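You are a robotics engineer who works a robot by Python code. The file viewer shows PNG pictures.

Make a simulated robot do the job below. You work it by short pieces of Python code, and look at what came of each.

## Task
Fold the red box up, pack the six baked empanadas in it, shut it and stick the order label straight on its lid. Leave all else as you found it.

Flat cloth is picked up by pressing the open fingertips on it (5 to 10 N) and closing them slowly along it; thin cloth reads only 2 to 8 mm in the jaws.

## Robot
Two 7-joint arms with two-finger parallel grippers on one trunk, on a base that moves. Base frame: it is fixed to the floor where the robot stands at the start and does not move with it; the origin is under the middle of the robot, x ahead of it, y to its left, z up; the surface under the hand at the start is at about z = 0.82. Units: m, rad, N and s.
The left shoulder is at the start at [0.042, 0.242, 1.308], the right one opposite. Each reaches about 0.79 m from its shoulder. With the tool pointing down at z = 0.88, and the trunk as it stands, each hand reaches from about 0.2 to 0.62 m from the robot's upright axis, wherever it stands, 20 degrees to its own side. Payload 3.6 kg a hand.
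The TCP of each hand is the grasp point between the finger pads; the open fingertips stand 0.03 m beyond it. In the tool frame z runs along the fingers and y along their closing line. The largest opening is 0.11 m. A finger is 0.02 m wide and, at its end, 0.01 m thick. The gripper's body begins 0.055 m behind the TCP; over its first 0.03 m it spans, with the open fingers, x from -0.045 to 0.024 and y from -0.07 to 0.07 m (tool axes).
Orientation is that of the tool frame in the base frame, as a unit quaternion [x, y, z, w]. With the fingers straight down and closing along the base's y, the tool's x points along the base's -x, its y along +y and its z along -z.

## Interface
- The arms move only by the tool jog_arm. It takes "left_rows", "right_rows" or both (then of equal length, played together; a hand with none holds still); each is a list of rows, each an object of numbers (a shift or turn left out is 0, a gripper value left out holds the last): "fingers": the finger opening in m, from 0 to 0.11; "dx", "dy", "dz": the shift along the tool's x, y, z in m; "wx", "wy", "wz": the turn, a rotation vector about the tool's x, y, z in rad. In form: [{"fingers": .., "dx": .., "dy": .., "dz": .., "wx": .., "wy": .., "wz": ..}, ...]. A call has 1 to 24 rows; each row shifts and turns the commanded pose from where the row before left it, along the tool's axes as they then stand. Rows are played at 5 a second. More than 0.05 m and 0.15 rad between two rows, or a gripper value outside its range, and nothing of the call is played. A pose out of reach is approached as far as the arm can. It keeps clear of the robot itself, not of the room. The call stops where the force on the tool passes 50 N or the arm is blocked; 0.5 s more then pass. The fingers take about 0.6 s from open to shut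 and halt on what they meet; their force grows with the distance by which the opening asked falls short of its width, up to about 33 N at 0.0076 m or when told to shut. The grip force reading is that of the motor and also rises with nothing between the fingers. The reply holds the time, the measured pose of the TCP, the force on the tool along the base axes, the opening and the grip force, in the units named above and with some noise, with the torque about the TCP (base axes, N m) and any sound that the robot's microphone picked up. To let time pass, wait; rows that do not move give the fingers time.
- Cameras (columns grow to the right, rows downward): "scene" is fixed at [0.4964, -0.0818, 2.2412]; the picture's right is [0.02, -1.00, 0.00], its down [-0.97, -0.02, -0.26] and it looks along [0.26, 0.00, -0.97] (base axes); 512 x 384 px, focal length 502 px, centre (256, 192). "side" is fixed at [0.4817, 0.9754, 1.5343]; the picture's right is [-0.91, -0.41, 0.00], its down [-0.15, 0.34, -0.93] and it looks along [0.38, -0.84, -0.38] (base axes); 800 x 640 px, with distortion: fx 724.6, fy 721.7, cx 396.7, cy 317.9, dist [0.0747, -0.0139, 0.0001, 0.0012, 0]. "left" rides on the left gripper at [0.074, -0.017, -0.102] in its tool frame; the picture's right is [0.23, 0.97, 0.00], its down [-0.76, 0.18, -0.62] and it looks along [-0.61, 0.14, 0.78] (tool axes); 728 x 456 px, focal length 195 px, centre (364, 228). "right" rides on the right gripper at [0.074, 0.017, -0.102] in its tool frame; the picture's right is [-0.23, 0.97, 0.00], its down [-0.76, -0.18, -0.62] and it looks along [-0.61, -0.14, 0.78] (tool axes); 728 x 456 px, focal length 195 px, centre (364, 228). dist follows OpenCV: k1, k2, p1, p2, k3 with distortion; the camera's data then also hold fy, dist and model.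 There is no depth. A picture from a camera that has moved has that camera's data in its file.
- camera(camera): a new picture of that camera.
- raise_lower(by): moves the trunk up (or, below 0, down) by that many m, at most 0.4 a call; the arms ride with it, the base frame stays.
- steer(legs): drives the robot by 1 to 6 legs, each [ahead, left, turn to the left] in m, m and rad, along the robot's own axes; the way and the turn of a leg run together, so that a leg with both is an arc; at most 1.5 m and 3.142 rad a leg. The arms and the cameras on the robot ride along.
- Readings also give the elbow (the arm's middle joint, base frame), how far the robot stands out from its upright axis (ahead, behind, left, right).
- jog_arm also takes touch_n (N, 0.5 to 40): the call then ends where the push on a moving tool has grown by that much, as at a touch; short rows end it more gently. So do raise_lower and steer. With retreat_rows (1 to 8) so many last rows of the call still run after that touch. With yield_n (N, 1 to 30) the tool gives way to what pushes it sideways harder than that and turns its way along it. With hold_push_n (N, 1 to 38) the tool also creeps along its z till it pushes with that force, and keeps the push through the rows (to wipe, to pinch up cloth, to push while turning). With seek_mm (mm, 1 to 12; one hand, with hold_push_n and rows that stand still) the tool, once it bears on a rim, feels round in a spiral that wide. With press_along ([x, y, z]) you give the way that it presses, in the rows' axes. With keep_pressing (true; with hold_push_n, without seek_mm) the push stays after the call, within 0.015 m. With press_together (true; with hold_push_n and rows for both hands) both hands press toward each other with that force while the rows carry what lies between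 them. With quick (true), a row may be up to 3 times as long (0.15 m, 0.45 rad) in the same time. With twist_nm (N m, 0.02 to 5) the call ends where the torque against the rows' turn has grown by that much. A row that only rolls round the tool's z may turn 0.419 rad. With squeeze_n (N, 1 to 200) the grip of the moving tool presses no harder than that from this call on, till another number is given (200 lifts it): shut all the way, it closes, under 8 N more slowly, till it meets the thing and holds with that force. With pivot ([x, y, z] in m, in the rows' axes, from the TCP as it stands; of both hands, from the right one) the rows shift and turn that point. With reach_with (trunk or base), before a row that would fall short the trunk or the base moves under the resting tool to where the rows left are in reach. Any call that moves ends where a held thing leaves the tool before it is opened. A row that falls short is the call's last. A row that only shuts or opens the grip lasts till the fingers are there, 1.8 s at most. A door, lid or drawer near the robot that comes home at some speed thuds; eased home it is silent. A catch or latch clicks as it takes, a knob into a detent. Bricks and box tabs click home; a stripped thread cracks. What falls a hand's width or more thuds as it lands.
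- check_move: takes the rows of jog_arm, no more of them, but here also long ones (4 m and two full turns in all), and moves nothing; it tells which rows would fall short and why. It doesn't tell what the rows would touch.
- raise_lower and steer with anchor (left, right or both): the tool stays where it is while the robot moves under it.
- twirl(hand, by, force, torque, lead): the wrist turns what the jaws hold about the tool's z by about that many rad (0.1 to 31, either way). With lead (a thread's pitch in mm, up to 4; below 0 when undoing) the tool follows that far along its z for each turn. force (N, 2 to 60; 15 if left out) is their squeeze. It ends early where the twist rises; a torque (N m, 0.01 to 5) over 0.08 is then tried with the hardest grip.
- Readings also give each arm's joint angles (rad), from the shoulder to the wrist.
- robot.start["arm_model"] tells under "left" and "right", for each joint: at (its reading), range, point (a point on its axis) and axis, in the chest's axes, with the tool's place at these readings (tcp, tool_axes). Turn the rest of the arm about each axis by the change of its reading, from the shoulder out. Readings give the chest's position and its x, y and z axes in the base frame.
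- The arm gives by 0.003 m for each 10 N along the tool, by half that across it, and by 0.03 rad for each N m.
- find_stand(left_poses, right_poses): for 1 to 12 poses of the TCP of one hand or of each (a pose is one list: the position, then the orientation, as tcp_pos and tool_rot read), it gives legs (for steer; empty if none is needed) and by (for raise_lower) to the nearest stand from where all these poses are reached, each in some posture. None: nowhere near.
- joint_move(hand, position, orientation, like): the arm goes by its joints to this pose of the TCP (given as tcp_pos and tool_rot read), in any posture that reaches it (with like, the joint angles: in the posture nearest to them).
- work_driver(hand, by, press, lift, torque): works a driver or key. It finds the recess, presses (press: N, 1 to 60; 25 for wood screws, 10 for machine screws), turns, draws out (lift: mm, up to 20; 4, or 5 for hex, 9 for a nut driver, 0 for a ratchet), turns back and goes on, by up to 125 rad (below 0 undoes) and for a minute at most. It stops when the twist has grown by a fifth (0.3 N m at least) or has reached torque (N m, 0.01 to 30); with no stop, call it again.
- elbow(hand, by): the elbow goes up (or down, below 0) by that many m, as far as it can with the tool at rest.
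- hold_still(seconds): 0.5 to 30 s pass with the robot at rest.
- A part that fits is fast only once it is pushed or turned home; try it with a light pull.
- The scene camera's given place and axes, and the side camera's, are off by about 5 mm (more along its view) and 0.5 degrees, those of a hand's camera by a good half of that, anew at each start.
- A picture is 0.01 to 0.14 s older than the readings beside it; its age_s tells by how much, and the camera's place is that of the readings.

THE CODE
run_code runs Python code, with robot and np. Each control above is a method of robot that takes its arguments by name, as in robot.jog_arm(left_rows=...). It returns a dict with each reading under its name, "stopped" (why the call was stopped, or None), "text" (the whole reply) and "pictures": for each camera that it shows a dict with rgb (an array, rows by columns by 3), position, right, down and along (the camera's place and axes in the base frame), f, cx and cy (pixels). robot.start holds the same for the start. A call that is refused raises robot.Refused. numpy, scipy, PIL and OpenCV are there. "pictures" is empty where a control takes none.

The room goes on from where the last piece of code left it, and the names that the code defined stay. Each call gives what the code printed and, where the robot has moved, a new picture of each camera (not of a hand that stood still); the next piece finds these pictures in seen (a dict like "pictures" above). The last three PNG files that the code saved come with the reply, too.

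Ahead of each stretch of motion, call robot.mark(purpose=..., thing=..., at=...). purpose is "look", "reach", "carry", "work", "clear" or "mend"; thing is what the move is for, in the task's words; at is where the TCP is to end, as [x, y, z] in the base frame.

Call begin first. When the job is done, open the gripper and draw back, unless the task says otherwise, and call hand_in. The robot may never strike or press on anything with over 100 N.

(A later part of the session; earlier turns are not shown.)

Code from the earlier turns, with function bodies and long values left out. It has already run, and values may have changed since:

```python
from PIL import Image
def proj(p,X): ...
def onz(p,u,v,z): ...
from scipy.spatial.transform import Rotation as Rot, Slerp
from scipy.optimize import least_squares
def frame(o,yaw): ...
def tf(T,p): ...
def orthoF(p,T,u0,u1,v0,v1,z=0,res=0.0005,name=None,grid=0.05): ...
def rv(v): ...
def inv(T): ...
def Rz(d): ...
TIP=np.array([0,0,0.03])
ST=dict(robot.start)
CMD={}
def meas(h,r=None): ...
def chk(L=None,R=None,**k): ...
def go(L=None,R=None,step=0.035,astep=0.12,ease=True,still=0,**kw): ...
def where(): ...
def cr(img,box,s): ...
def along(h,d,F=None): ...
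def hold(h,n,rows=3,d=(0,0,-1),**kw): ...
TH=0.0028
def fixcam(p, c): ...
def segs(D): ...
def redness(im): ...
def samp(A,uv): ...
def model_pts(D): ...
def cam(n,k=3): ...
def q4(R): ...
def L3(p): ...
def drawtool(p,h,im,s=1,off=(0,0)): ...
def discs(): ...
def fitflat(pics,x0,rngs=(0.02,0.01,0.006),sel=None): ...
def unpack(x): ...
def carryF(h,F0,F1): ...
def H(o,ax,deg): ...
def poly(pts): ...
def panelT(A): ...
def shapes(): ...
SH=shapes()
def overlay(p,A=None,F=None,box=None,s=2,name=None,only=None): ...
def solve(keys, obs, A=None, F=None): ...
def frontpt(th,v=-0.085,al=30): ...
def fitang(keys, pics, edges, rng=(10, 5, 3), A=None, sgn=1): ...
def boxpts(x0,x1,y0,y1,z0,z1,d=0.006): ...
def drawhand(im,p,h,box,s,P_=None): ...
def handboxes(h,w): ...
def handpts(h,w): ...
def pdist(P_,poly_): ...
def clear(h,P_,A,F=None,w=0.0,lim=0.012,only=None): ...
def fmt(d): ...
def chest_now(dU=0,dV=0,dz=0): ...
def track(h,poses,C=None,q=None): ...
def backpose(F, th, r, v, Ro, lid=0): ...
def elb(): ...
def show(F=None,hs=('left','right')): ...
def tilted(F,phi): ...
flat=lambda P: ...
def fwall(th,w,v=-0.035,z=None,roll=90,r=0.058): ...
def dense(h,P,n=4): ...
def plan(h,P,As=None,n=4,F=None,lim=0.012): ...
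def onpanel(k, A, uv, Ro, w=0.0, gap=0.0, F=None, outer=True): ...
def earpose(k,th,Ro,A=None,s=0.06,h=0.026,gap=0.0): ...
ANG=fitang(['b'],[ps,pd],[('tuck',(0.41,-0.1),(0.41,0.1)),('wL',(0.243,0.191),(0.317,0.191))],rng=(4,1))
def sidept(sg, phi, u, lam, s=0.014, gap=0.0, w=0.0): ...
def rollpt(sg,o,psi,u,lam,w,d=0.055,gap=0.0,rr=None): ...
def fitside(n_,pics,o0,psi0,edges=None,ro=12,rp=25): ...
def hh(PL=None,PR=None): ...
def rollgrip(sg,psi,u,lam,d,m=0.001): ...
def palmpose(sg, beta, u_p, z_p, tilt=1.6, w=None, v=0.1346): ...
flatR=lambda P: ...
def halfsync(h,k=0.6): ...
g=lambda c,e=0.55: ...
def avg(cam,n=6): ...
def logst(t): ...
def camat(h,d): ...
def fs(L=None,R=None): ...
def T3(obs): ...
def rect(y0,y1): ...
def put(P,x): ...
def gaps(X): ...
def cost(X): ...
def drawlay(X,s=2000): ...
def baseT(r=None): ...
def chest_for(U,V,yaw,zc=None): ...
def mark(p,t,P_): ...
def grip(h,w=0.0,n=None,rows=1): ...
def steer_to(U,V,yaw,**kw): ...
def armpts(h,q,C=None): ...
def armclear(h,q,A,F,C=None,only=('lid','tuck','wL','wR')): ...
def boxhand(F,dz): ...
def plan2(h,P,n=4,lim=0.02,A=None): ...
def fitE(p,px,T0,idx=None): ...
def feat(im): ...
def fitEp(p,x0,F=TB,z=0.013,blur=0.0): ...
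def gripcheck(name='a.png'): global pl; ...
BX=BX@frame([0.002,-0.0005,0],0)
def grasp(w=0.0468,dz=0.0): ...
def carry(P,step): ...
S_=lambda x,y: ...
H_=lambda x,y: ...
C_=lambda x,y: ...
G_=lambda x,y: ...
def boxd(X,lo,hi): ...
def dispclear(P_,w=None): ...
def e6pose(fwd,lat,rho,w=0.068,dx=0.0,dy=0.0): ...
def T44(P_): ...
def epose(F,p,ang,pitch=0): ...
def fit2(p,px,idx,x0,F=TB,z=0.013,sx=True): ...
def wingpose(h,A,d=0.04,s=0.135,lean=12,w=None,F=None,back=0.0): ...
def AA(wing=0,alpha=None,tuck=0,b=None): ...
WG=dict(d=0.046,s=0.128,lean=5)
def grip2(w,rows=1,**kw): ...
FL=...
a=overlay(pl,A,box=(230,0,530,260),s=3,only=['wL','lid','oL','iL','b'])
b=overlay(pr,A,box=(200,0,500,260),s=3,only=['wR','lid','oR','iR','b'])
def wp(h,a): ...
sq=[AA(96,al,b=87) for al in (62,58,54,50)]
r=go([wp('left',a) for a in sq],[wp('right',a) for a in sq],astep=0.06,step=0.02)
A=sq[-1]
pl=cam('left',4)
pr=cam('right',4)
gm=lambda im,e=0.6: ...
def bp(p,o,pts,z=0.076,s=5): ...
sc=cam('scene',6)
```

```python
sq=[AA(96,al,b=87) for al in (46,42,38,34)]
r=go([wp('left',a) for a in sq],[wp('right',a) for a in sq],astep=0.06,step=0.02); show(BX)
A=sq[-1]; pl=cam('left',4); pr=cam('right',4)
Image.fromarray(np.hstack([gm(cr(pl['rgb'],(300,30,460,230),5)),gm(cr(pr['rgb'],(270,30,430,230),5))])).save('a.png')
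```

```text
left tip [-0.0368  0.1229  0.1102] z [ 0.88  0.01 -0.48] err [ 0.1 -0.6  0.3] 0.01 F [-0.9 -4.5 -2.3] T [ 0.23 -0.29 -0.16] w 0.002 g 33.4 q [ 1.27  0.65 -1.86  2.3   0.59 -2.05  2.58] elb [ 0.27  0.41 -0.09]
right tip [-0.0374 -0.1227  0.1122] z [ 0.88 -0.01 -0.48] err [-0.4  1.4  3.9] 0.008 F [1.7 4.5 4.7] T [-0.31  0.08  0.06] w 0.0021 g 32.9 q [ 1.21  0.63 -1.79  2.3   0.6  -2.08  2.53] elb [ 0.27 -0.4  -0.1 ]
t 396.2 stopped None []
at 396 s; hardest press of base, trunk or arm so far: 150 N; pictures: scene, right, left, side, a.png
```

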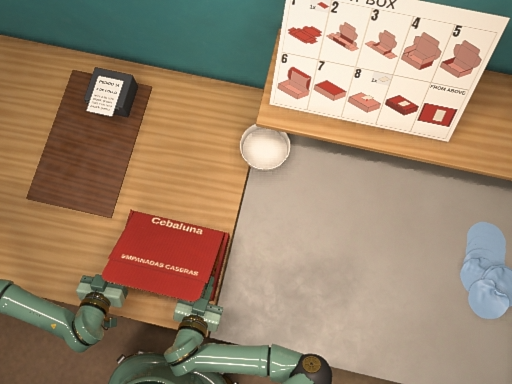

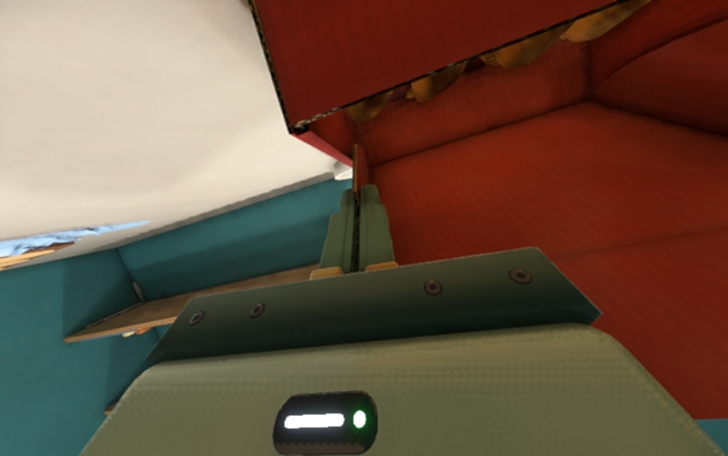

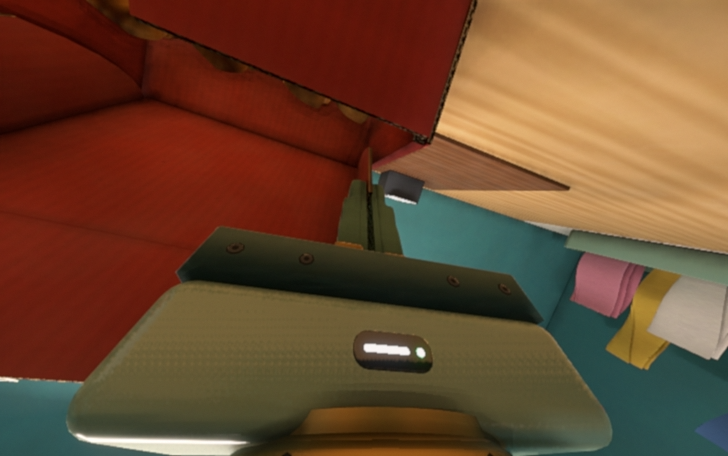

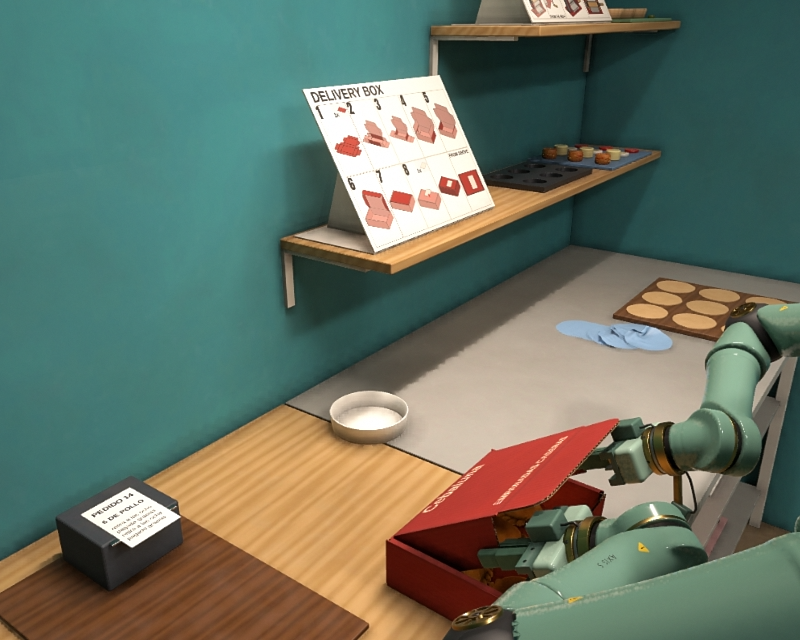

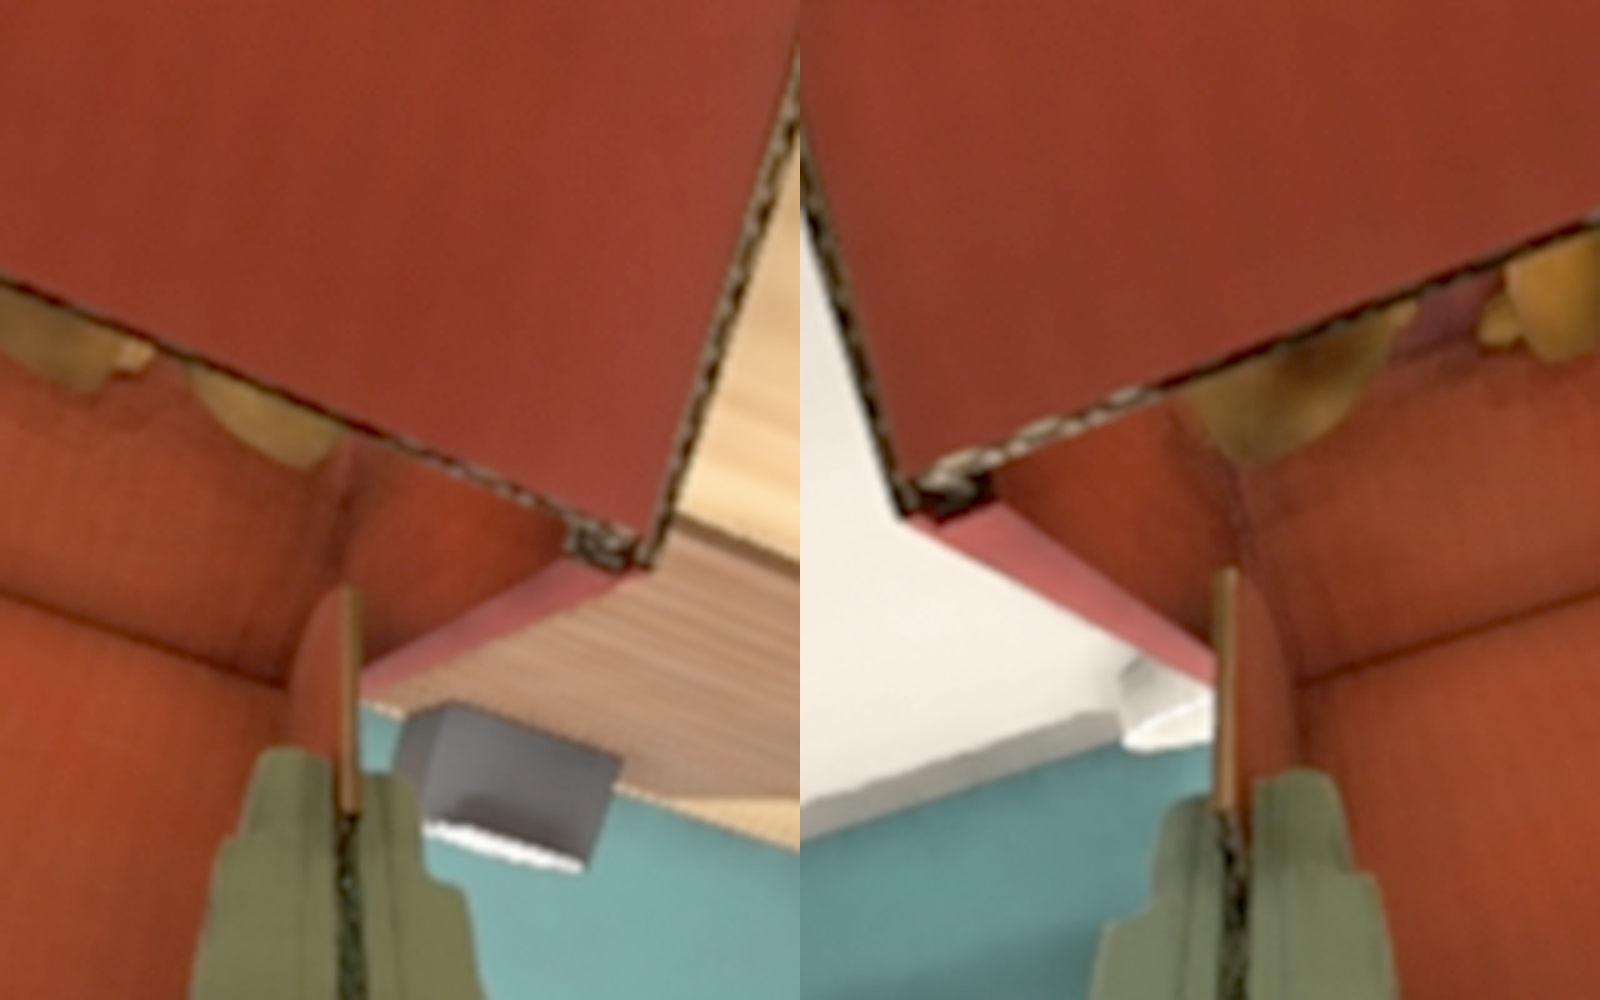

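```python
sd0=cam('side',4)
mark('clear','lid wings of the red box',wingpose('left',A,back=0.04,**WG))
r=grip2(0.022,3); show(BX)
sd=cam('side',6); sc=cam('scene',6); pl=cam('left',4); pr=cam('right',4)
Image.fromarray(np.hstack([cr(sd0['rgb'],(370,400,640,640),3),cr(sd['rgb'],(370,400,640,640),3)])).save('a.png')
Image.fromarray(np.hstack([gm(cr(pl['rgb'],(300,30,460,230),5)),gm(cr(pr['rgb'],(270,30,430,230),5))])).save('b.png')
overlay(sc,AA(90,34,b=87),box=(85,190,250,330),s=6,name='c.png',only=['lid','tuck','oR','rR','b'])
```

```text
left tip [-0.037   0.1225  0.1097] z [ 0.87  0.   -0.48] err [-0.  -1.  -0.1] 0.012 F [-0.5  0.6  0. ] T [ 0.   -0.01  0.03] w 0.022 g 0.0 q [ 1.27  0.65 -1.86  2.3   0.6  -2.04  2.57] elb [ 0.27  0.41 -0.09]
right tip [-0.0379 -0.1223  0.1115] z [ 0.88 -0.01 -0.48] err [-0.9  1.8  3.2] 0.009 F [-0.8  0.4  0.4] T [ 0.01 -0.01  0.01] w 0.0222 g 0.0 q [ 1.21  0.63 -1.78  2.3   0.6  -2.08  2.53] elb [ 0.27 -0.4  -0.1 ]
t 398.1 stopped None []
at 398 s; hardest press of base, trunk or arm so far: 150 N; pictures: scene, right, left, side, a.png, b.png, c.png
```

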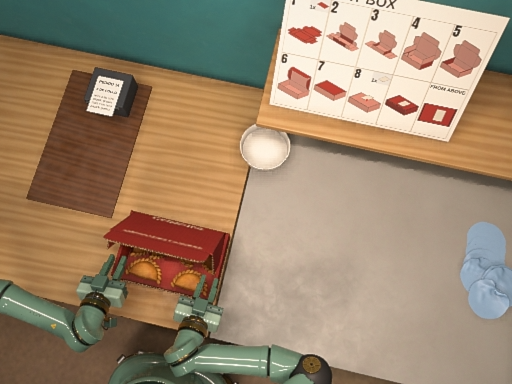

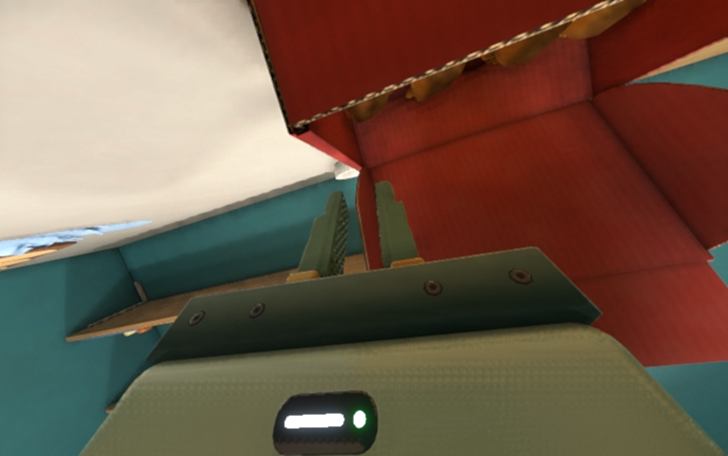

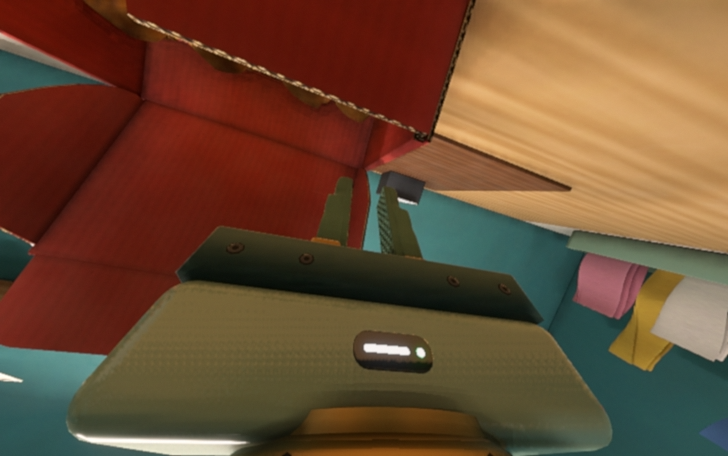

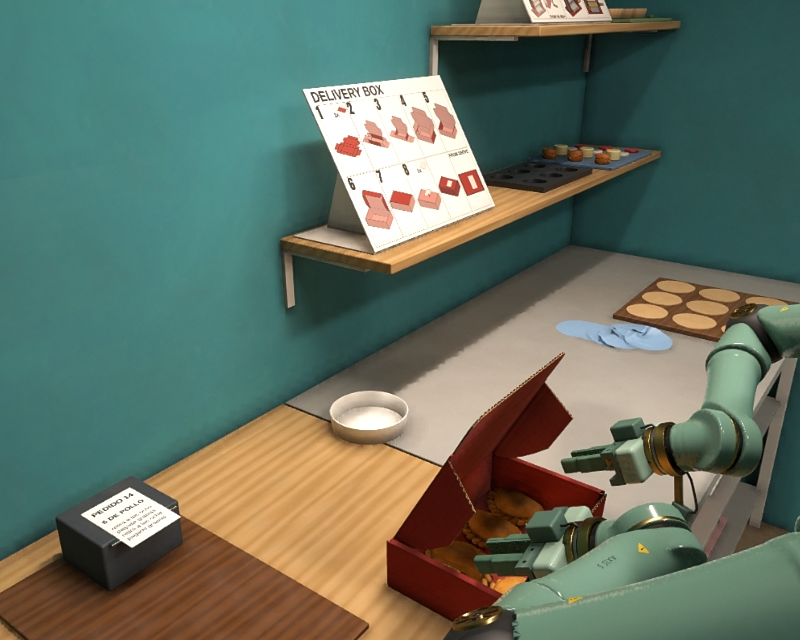

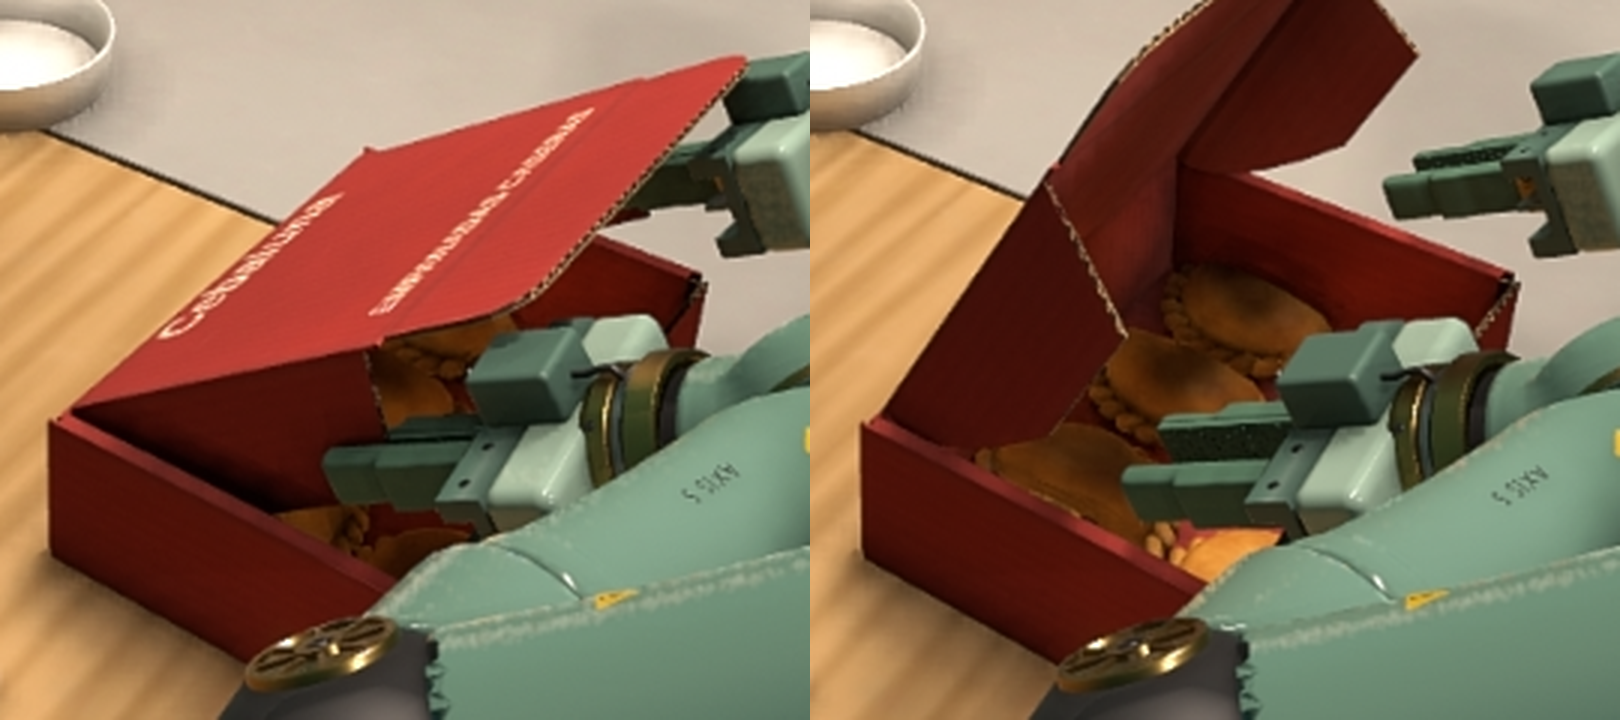

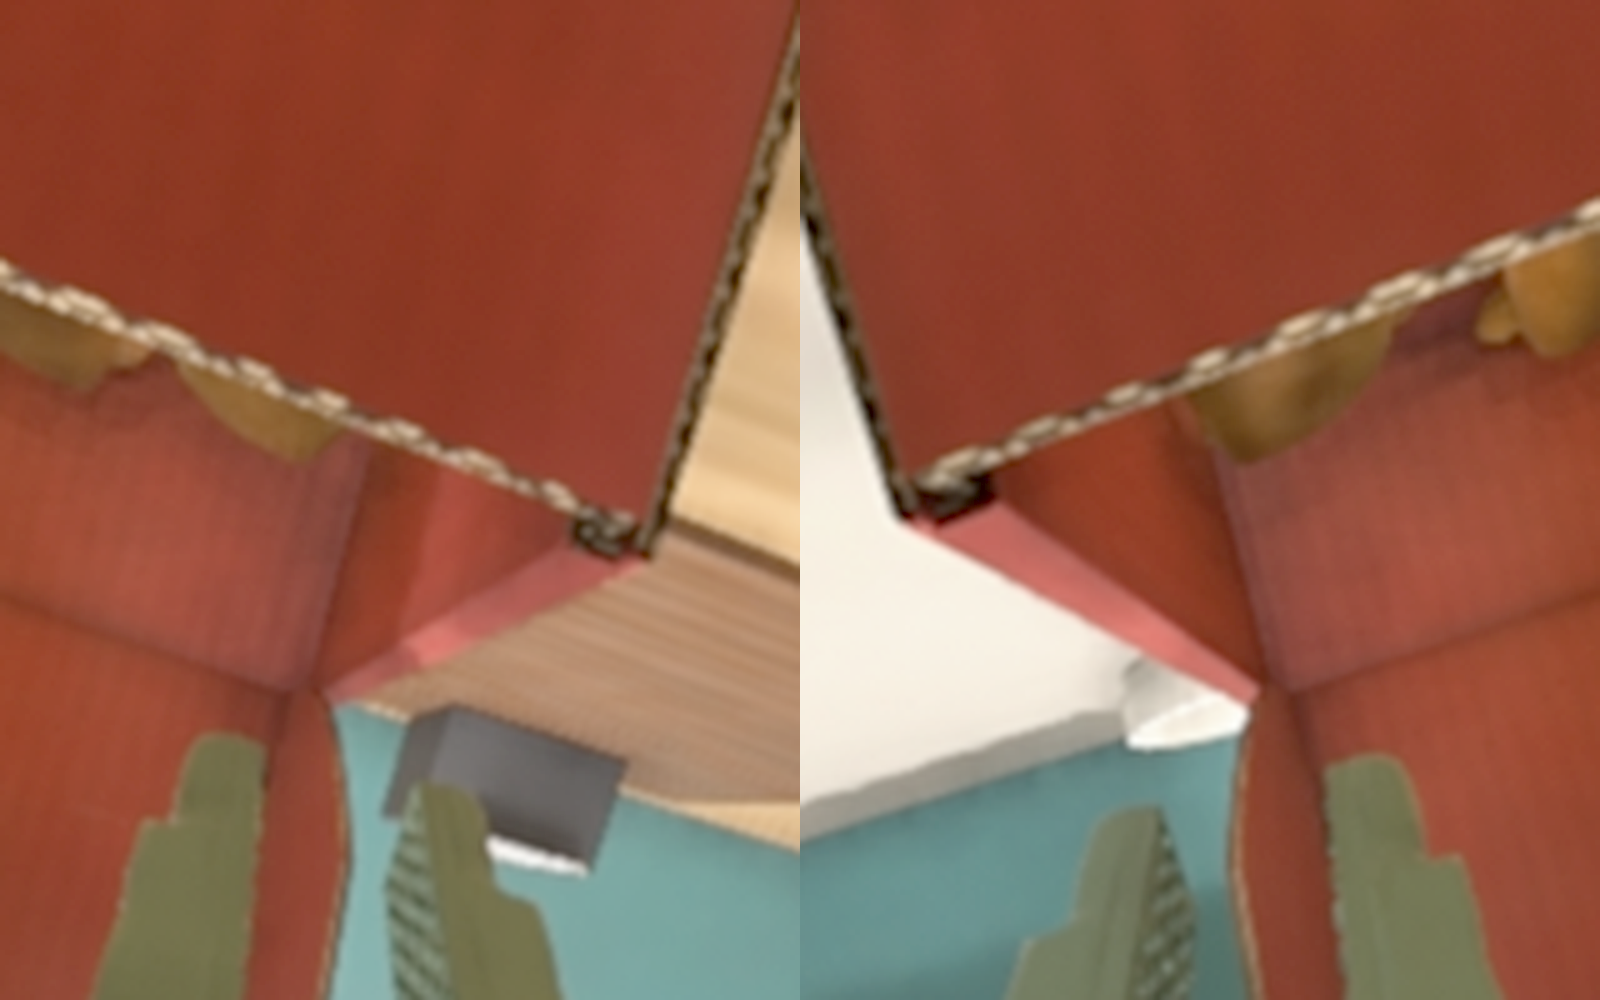

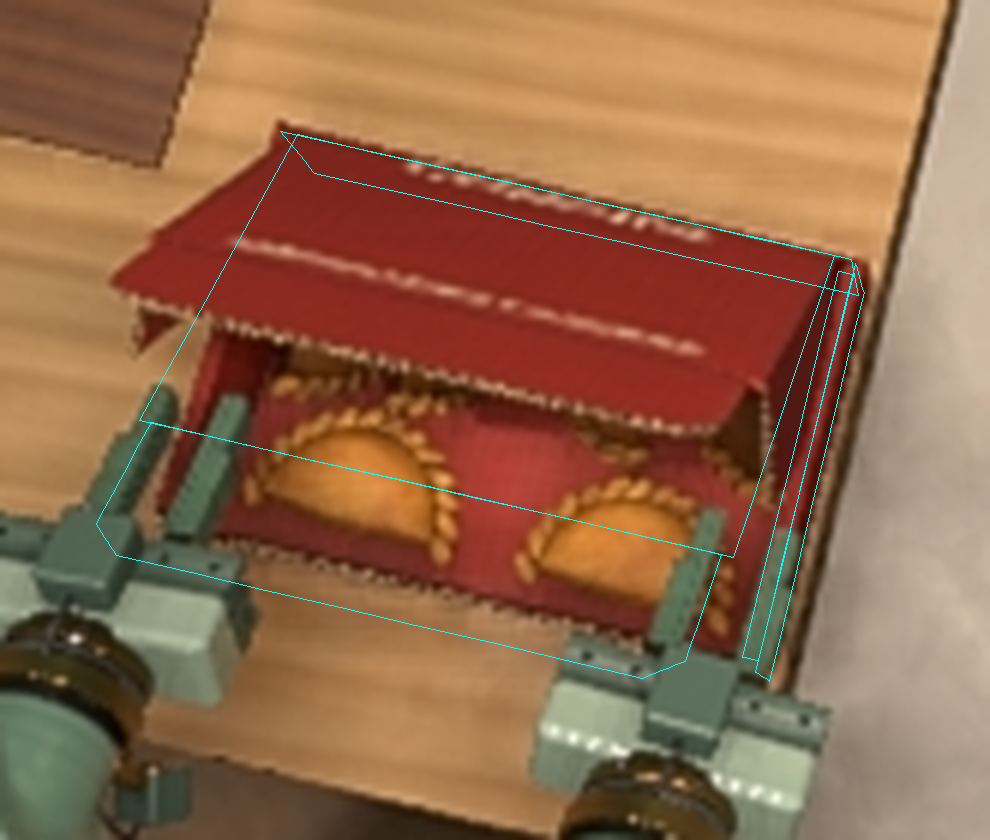

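```python
Image.fromarray(gm(cr(sd['rgb'],(375,340,625,630),4),0.7)).save('a.png')
A=AA(85,65,b=87)
Image.fromarray(np.vstack([gm(overlay(pl,A,s=1.5,only=['wL','wR','lid','tuck','iL','iR']),0.7),gm(overlay(pr,A,s=1.5,only=['wL','wR','lid','tuck','iL','iR']),0.7)])).save('b.png') if False else None
Image.fromarray(gm(cr(pl['rgb'],(0,40,420,400),3))).save('b.png'); Image.fromarray(gm(cr(pr['rgb'],(308,40,728,400),3))).save('c.png')
```

```text
at 398 s; hardest press of base, trunk or arm so far: 150 N; pictures: a.png, b.png, c.png
```

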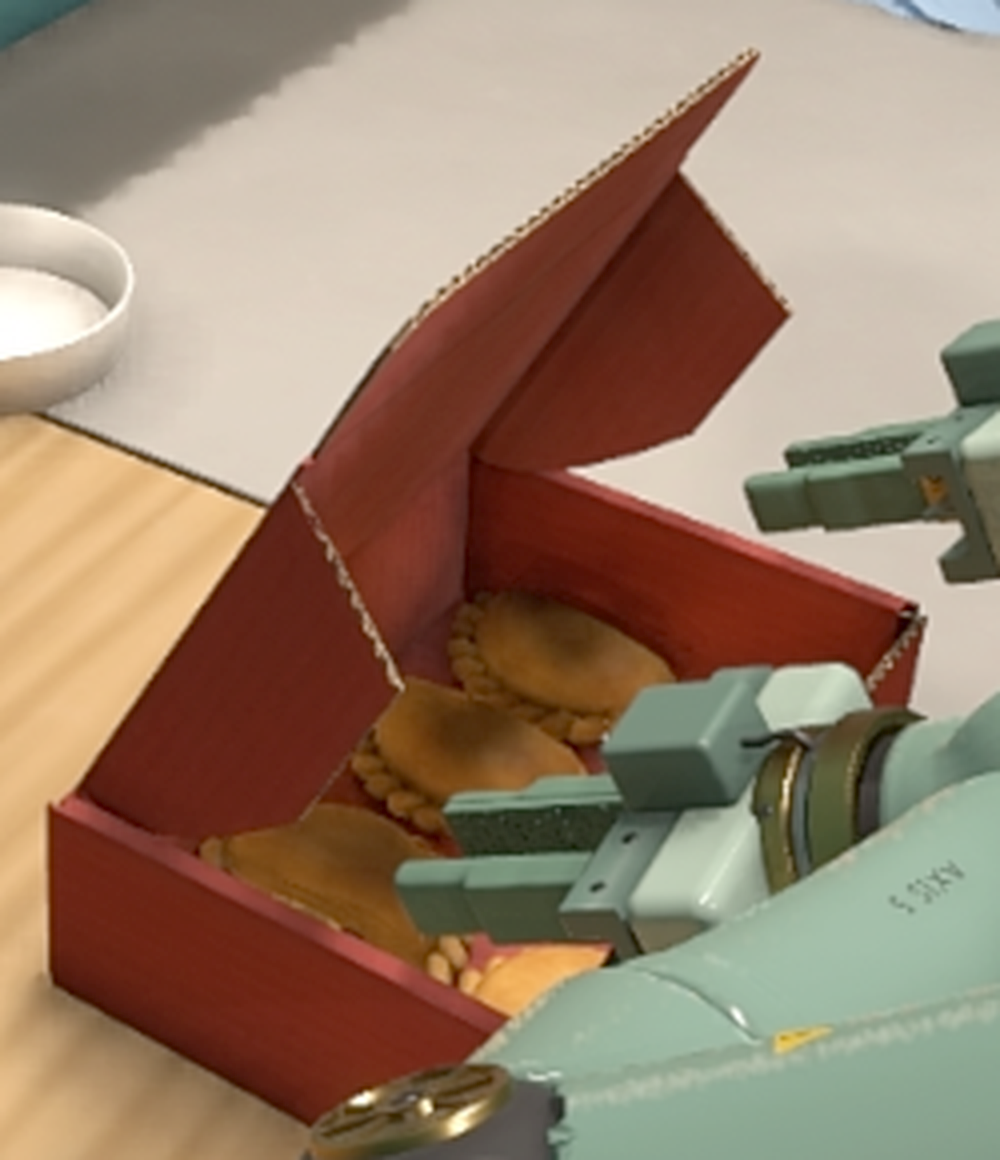

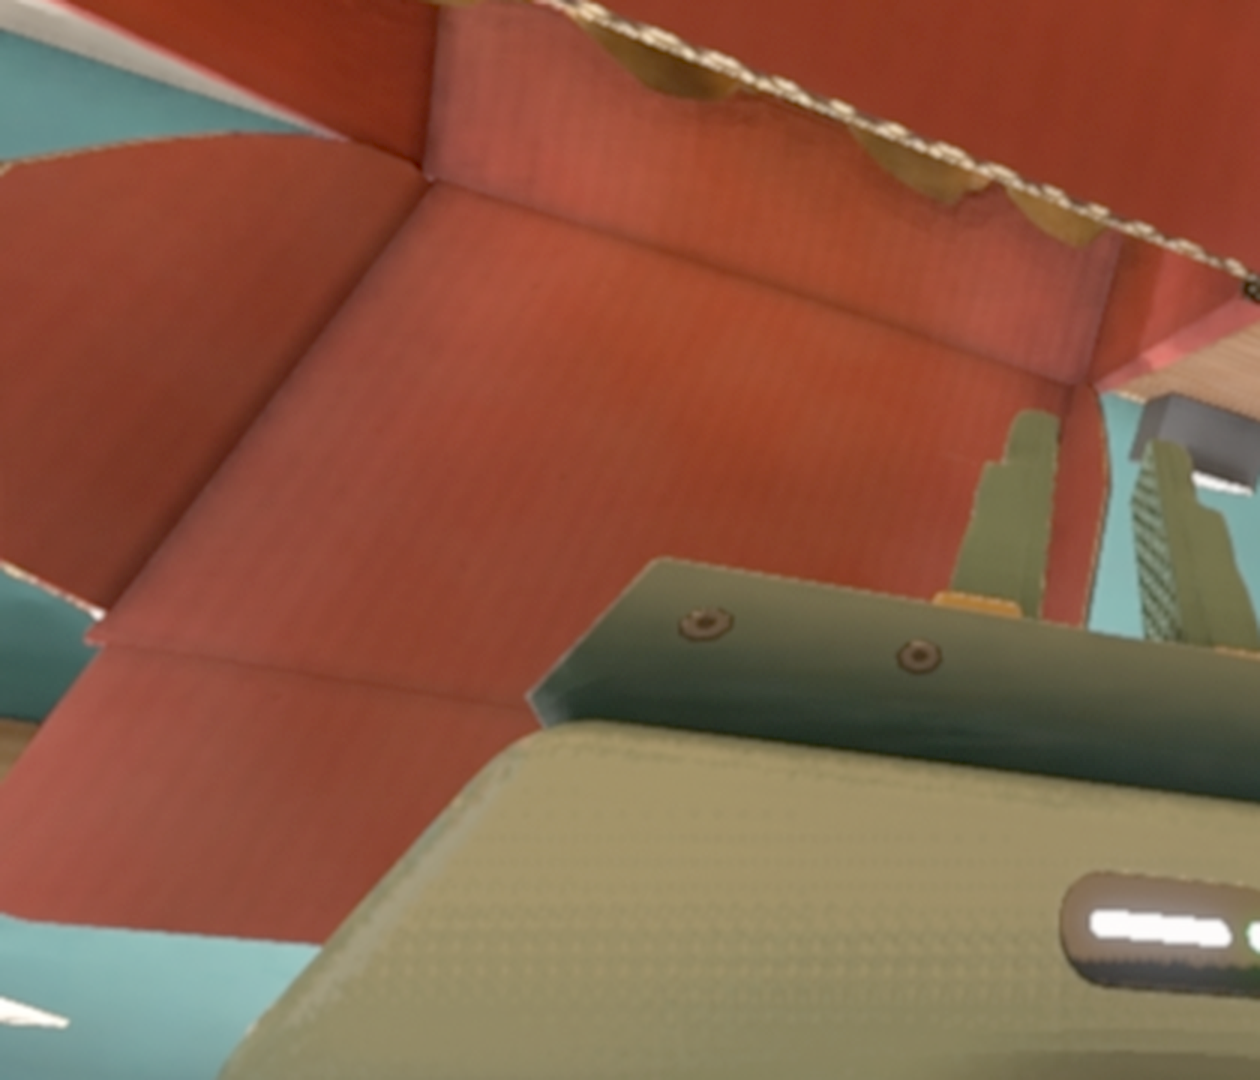

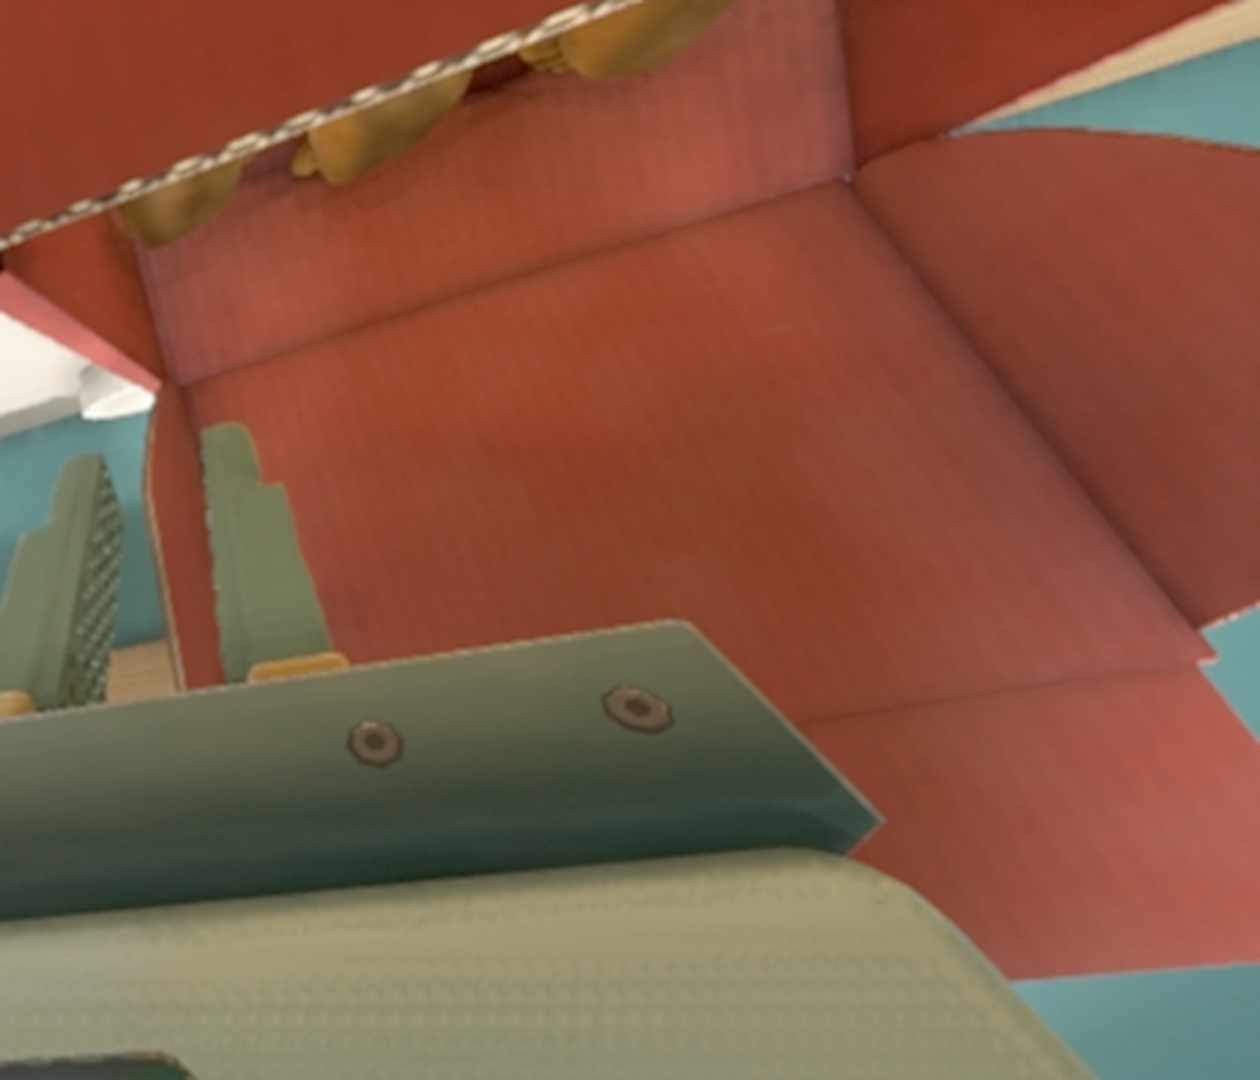

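```python
s_=lambda x,y:(375+x/4,340+y/4); l_=lambda x,y:(x/3,40+y/3); r_=lambda x,y:(308+x/3,40+y/3); c_=lambda x,y:(85+x/6,190+y/6)
obs=[(sd,'wR',(0.317,-0.1907,TH/2),s_(790,313)),(sd,'wR',(0.243,-0.1907,TH/2),s_(693,433)),(sd,'wR',(0.339,-0.127,TH),s_(680,170)),(sd,'wL',(0.317,0.1907,TH/2),s_(402,688)),(sd,'wL',(0.243,0.1907,0),s_(305,818)),(sd,'wL',(0.339,0.127,TH/2),s_(297,482)),
(sd,'oL',(0.091,0.2115,0),s_(50,805)),(sd,'oL',(0.091,0.1375,0),s_(52,980)),(sd,'f',(-0.164,-0.135,TH/2),s_(925,618)),(sd,'tuck',(0.4105,-0.110,TH/2),s_(756,50)),
(pl,'lid',(0.164,-0.127,TH),l_(432,180)),(pl,'wR',(0.339,-0.127,TH),l_(106,617)),(pl,'lid',(0.164,0.127,TH),l_(1075,388)),(pr,'lid',(0.164,0.127,TH),r_(850,179)),(pr,'wL',(0.339,0.127,TH),r_(1202,632)),(pr,'lid',(0.164,-0.127,TH),r_(180,387)),
(pl,'f',(-0.164,0.135,0),(300+645/5,30+535/5)),(pr,'f',(-0.164,-0.135,0),(270+110/5,30+490/5)),
(sc,'b',(0.164,0.135,0),c_(279,122)),(sc,'b',(0.164,-0.135,0),c_(868,262)),(sc,'lid',(0.343,-0.127,0),c_(766,386)),(sc,'lid',(0.343,0.127,0),c_(150,238)),(sc,'wL',(0.317,0.1907,TH/2),c_(139,348))]
def fitbox(obs,keys,A0,F0=None,free=True):
    F0=BX if F0 is None else F0; A=dict(A0)
    def res(x):
        A.update(zip(keys,x[3:])); F=F0@frame([x[0]*1e-3,x[1]*1e-3,0],np.radians(x[2])); T=panelT(A)
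        return np.r_[np.concatenate([(proj(p,tf(F@T[k],c))-np.array(px))*np.linalg.norm(tf(F@T[k],c)-p['position'])/p['f']*1000 for p,k,c,px in obs]),(0 if free else 100)*x[:3]]
    s=least_squares(res,[0,0,0]+[A[k] for k in keys],loss='soft_l1',f_scale=2); res(s.x); print('box',np.round(s.x[:3],2),{k:round(float(A[k]),1) for k in keys},'alpha',round(180-A['b']-A['lid'],1)); print(np.round(s.fun[:-3].reshape(-1,2),1).tolist())
    return A,F0@frame([s.x[0]*1e-3,s.x[1]*1e-3,0],np.radians(s.x[2]))
A,F_=fitbox(obs,['b','f','lid','wL','wR','tuck'],AA(85,62,b=87))
overlay(sd,A,F_,box=(375,340,625,630),s=4,name='a.png',only=['wL','wR','lid','tuck','oL','rL','rR','f'])
T=panelT(A)
for k in ('wL','wR'): print(k,np.round(tf(T[k],SH[k]*[1,1,0]),4).tolist())
```

```text
box [ 6.2   0.02 -0.76] {'b': 90.8, 'f': 86.8, 'lid': 27.1, 'wL': 84.7, 'wR': 85.8, 'tuck': 1.3} alpha 62.1
[[1.5, -0.4], [-0.5, 1.0], [-0.2, -3.2], [1.7, -2.3], [-1.8, -0.4], [-1.9, -2.2], [-0.4, 0.4], [-0.7, 2.0], [0.1, -1.0], [1.8, -2.7], [1.8, 2.0], [-2.4, 6.6], [-1.0, 0.6], [-5.2, -2.2], [1.3, 4.3], [-0.7, -0.6], [-1.8, -0.1], [-0.6, -2.0], [3.6, -1.5], [-6.0, -3.5], [-2.1, -3.7], [-0.2, -3.7], [-1.9, 4.0]]
wL [[0.0893, 0.1298, 0.0777], [0.0675, 0.1316, 0.0763], [0.0432, 0.1332, 0.0861], [-0.0028, 0.1356, 0.1161], [-0.0374, 0.1356, 0.1815], [0.0084, 0.1298, 0.2306]]
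wR [[0.0893, -0.1298, 0.0777], [0.0674, -0.1313, 0.0763], [0.0431, -0.1325, 0.086], [-0.0029, -0.1345, 0.116], [-0.0375, -0.1345, 0.1814], [0.0083, -0.1298, 0.2305]]
at 398 s; hardest press of base, trunk or arm so far: 150 N; pictures: a.png
```

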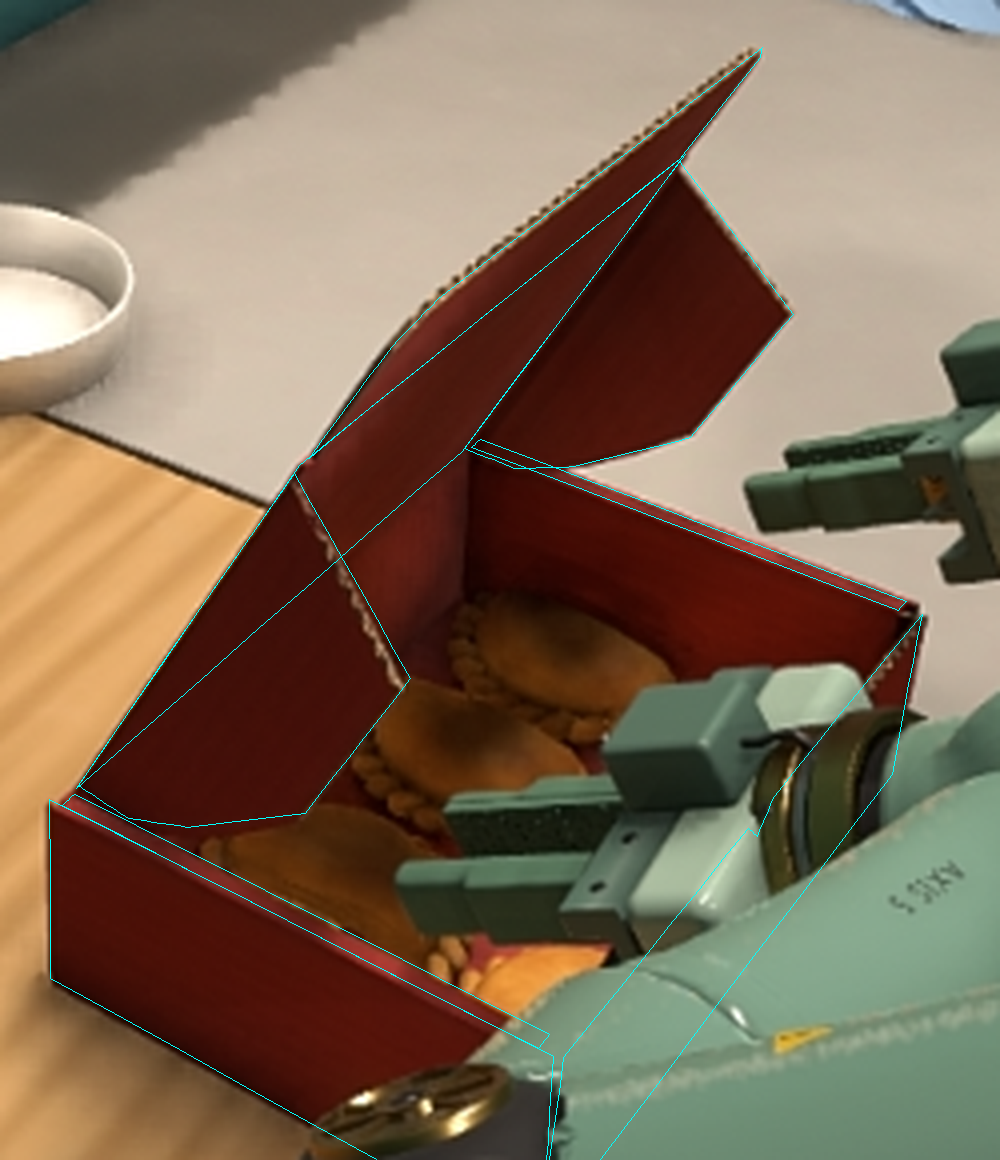

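```python
BX=F_; ANG.update(b=90.0,f=87.5,lid=28.0,wL=86,wR=86,tuck=1.0)
def AT(alpha,phi,b=90.0,wing=89):
    A=dict(ANG); A.update(b=b,lid=180-alpha-b,tuck=phi,wL=wing,wR=wing); return A
def tuckpose(A,d=0.045,v=0.104,w=None,F=None):
    F=BX if F is None else F; T=F@panelT(A)['tuck']; x=T[:3,0]; z=-T[:3,1]; Rm=np.c_[x,np.cross(z,x),z]; return (tf(T,[0.343+d,v,TH/2])-Rm@TIP,Rm,w)
def vblock(A,df=0.046,dr=0.046,gf=0.0,gr=0.0,v=-0.075,F=None,setw=True):
    # right hand from the right side: inner pad edges on the flap's and the lid's outer faces
    F=BX if F is None else F; T=panelT(A); a=tf(F@T['tuck'],[0.343+df,v,-gf]); b=tf(F@T['lid'],[0.343-dr,v,-gr]); z=F[:3,1]; w=np.linalg.norm(a-b); y=(a-b)/w; x=np.cross(y,z)
    if x[2]<0: y=-y; x=-x
    Rm=np.c_[x,y,z]; return ((a+b)/2+0.01*x-Rm@TIP,Rm,float(w) if setw else None)
def rotq(P_,Q_,s,p=None):
    Rm=P_[1]@rv(Rot.from_matrix(P_[1].T@Q_[1]).as_rotvec()*s); return (tf(BX,p)-Rm@TIP,Rm,None)
L1=tuckpose(ANG,v=0.15,w=0.03); L2=tuckpose(ANG); cl=CMD['left']; cr_=CMD['right']
R1=vblock(AT(32,85),gf=0.004,gr=0.004,v=-0.165); R2=vblock(AT(32,85),gf=0.003,gr=0.003)
print(np.degrees(Rot.from_matrix(cl[1].T@L1[1]).magnitude()),np.degrees(Rot.from_matrix(cr_[1].T@R1[1]).magnitude()),R2[2])
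PL=[rotq(cl,L1,0.12,[-0.06,0.16,0.135]),rotq(cl,L1,0.55,[-0.06,0.19,0.21]),L1,L2]
PR=[rotq(cr_,R1,0.12,[-0.06,-0.16,0.13]),rotq(cr_,R1,0.55,[-0.07,-0.19,0.145]),rotq(cr_,R1,0.95,[-0.06,-0.18,0.15]),R1]
tw=[AT(62-30*s,85*s) for s in (0.25,0.5,0.75,1)]
vb=[AT(32,85),AT(28,97),AT(24,107),AT(15,104)]
plan('left',PL+[tuckpose(a,w=0.003) for a in tw],[None]*4+tw); plan('right',PR+[R2]+[vblock(a) for a in vb],[None]*4+[vb[0]]+vb)
chk(L=PL+[tuckpose(a) for a in tw]); chk(R=PR+[R2]+[vblock(a) for a in vb])
```

```text
136.22706437924958 148.46909956072216 0.0756663613948732
0 tip [-0.06   0.16   0.135] e 0.0000 [ 1.42  0.93 -1.81  2.47  0.68 -1.64  2.47] elb [ 0.22  0.48 -0.04] {}
1 tip [-0.06  0.19  0.21] e 0.0000 [ 1.7   1.31 -1.71  2.12  2.16 -0.81  1.37] elb [0.13 0.54 0.01] {}
2 tip [-0.014  0.15   0.274] e 0.0000 [ 0.78  0.78 -0.53  1.54  2.86 -1.47  1.73] elb [ 0.2   0.45 -0.15] {}
3 tip [-0.014  0.104  0.274] e 0.0000 [ 0.8   0.71 -0.57  1.6   2.74 -1.35  1.74] elb [ 0.21  0.43 -0.15] {}
4 tip [-0.05   0.104  0.247] e 0.0000 [ 0.59  0.68 -0.41  1.73  2.64 -1.38  1.3 ] elb [ 0.18  0.43 -0.19] {'fin:tuck': 0}
5 tip [-0.076  0.104  0.212] e 0.0000 [ 0.42  0.59 -0.26  1.77  2.56 -1.49  0.83] elb [ 0.15  0.41 -0.23] {'fin:tuck': 0}
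6 tip [-0.089  0.104  0.172] e 0.0000 [ 0.31  0.46 -0.15  1.74  2.51 -1.65  0.34] elb [ 0.13  0.38 -0.26] {'fin:tuck': 0}
7 tip [-0.089  0.104  0.136] e 0.0000 [ 0.28  0.33 -0.05  1.64  2.47 -1.83 -0.14] elb [ 0.13  0.34 -0.28] {'fin:tuck': 0, 'fin:wL': 5}
0 tip [-0.06 -0.16  0.13] e 0.0000 [ 1.31  0.88 -1.7   2.46  0.75 -1.75  2.5 ] elb [ 0.23 -0.46 -0.06] {}
1 tip [-0.07  -0.19   0.145] e 0.0000 [ 1.43  1.26 -1.59  2.11  1.98 -0.78  1.59] elb [ 0.14 -0.53 -0.02] {}
2 tip [-0.06 -0.18  0.15] e 0.0001 [ 0.55  0.89 -0.62  1.56  2.86 -1.41  1.65] elb [ 0.15 -0.47 -0.17] {}
3 tip [-0.058 -0.165  0.155] e 0.0000 [ 0.49  0.79 -0.53  1.54  2.86 -1.44  1.75] elb [ 0.15 -0.45 -0.19] {}
4 tip [-0.058 -0.075  0.154] e 0.0000 [ 0.53  0.65 -0.62  1.62  2.63 -1.22  1.77] elb [ 0.17 -0.42 -0.21] {'fin:lid': 3, 'fin:tuck': 3, 'fin:wR': 6}
5 tip [-0.057 -0.075  0.152] e 0.0000 [ 0.53  0.64 -0.63  1.62  2.63 -1.22  1.76] elb [ 0.17 -0.42 -0.21] {'fin:lid': 0, 'fin:tuck': 0, 'fin:wR': 3}
6 tip [-0.059 -0.075  0.139] e 0.0001 [ 0.49  0.61 -0.58  1.59  2.61 -1.27  1.59] elb [ 0.17 -0.41 -0.22] {'fin:lid': 0, 'fin:tuck': 0, 'fin:wR': 3}
7 tip [-0.06  -0.075  0.127] e 0.0001 [ 0.47  0.57 -0.55  1.56  2.59 -1.31  1.44] elb [ 0.16 -0.4  -0.23] {'fin:lid': 0, 'fin:tuck': 0, 'fin:wR': 3}
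8 tip [-0.067 -0.075  0.103] e 0.0000 [ 0.42  0.53 -0.51  1.51  2.57 -1.36  1.28] elb [ 0.16 -0.39 -0.24] {'fin:f': 0, 'fin:lid': 0, 'fin:tuck': 0, 'fin:efR': 1, 'fin:wR': 3, 'fin:oR': 0, 'fin:rR': 0, 'fin:iR': 0}
check: every row is in reach
check: every row is in reach
at 398 s; hardest press of base, trunk or arm so far: 150 N; pictures: scene, side
```

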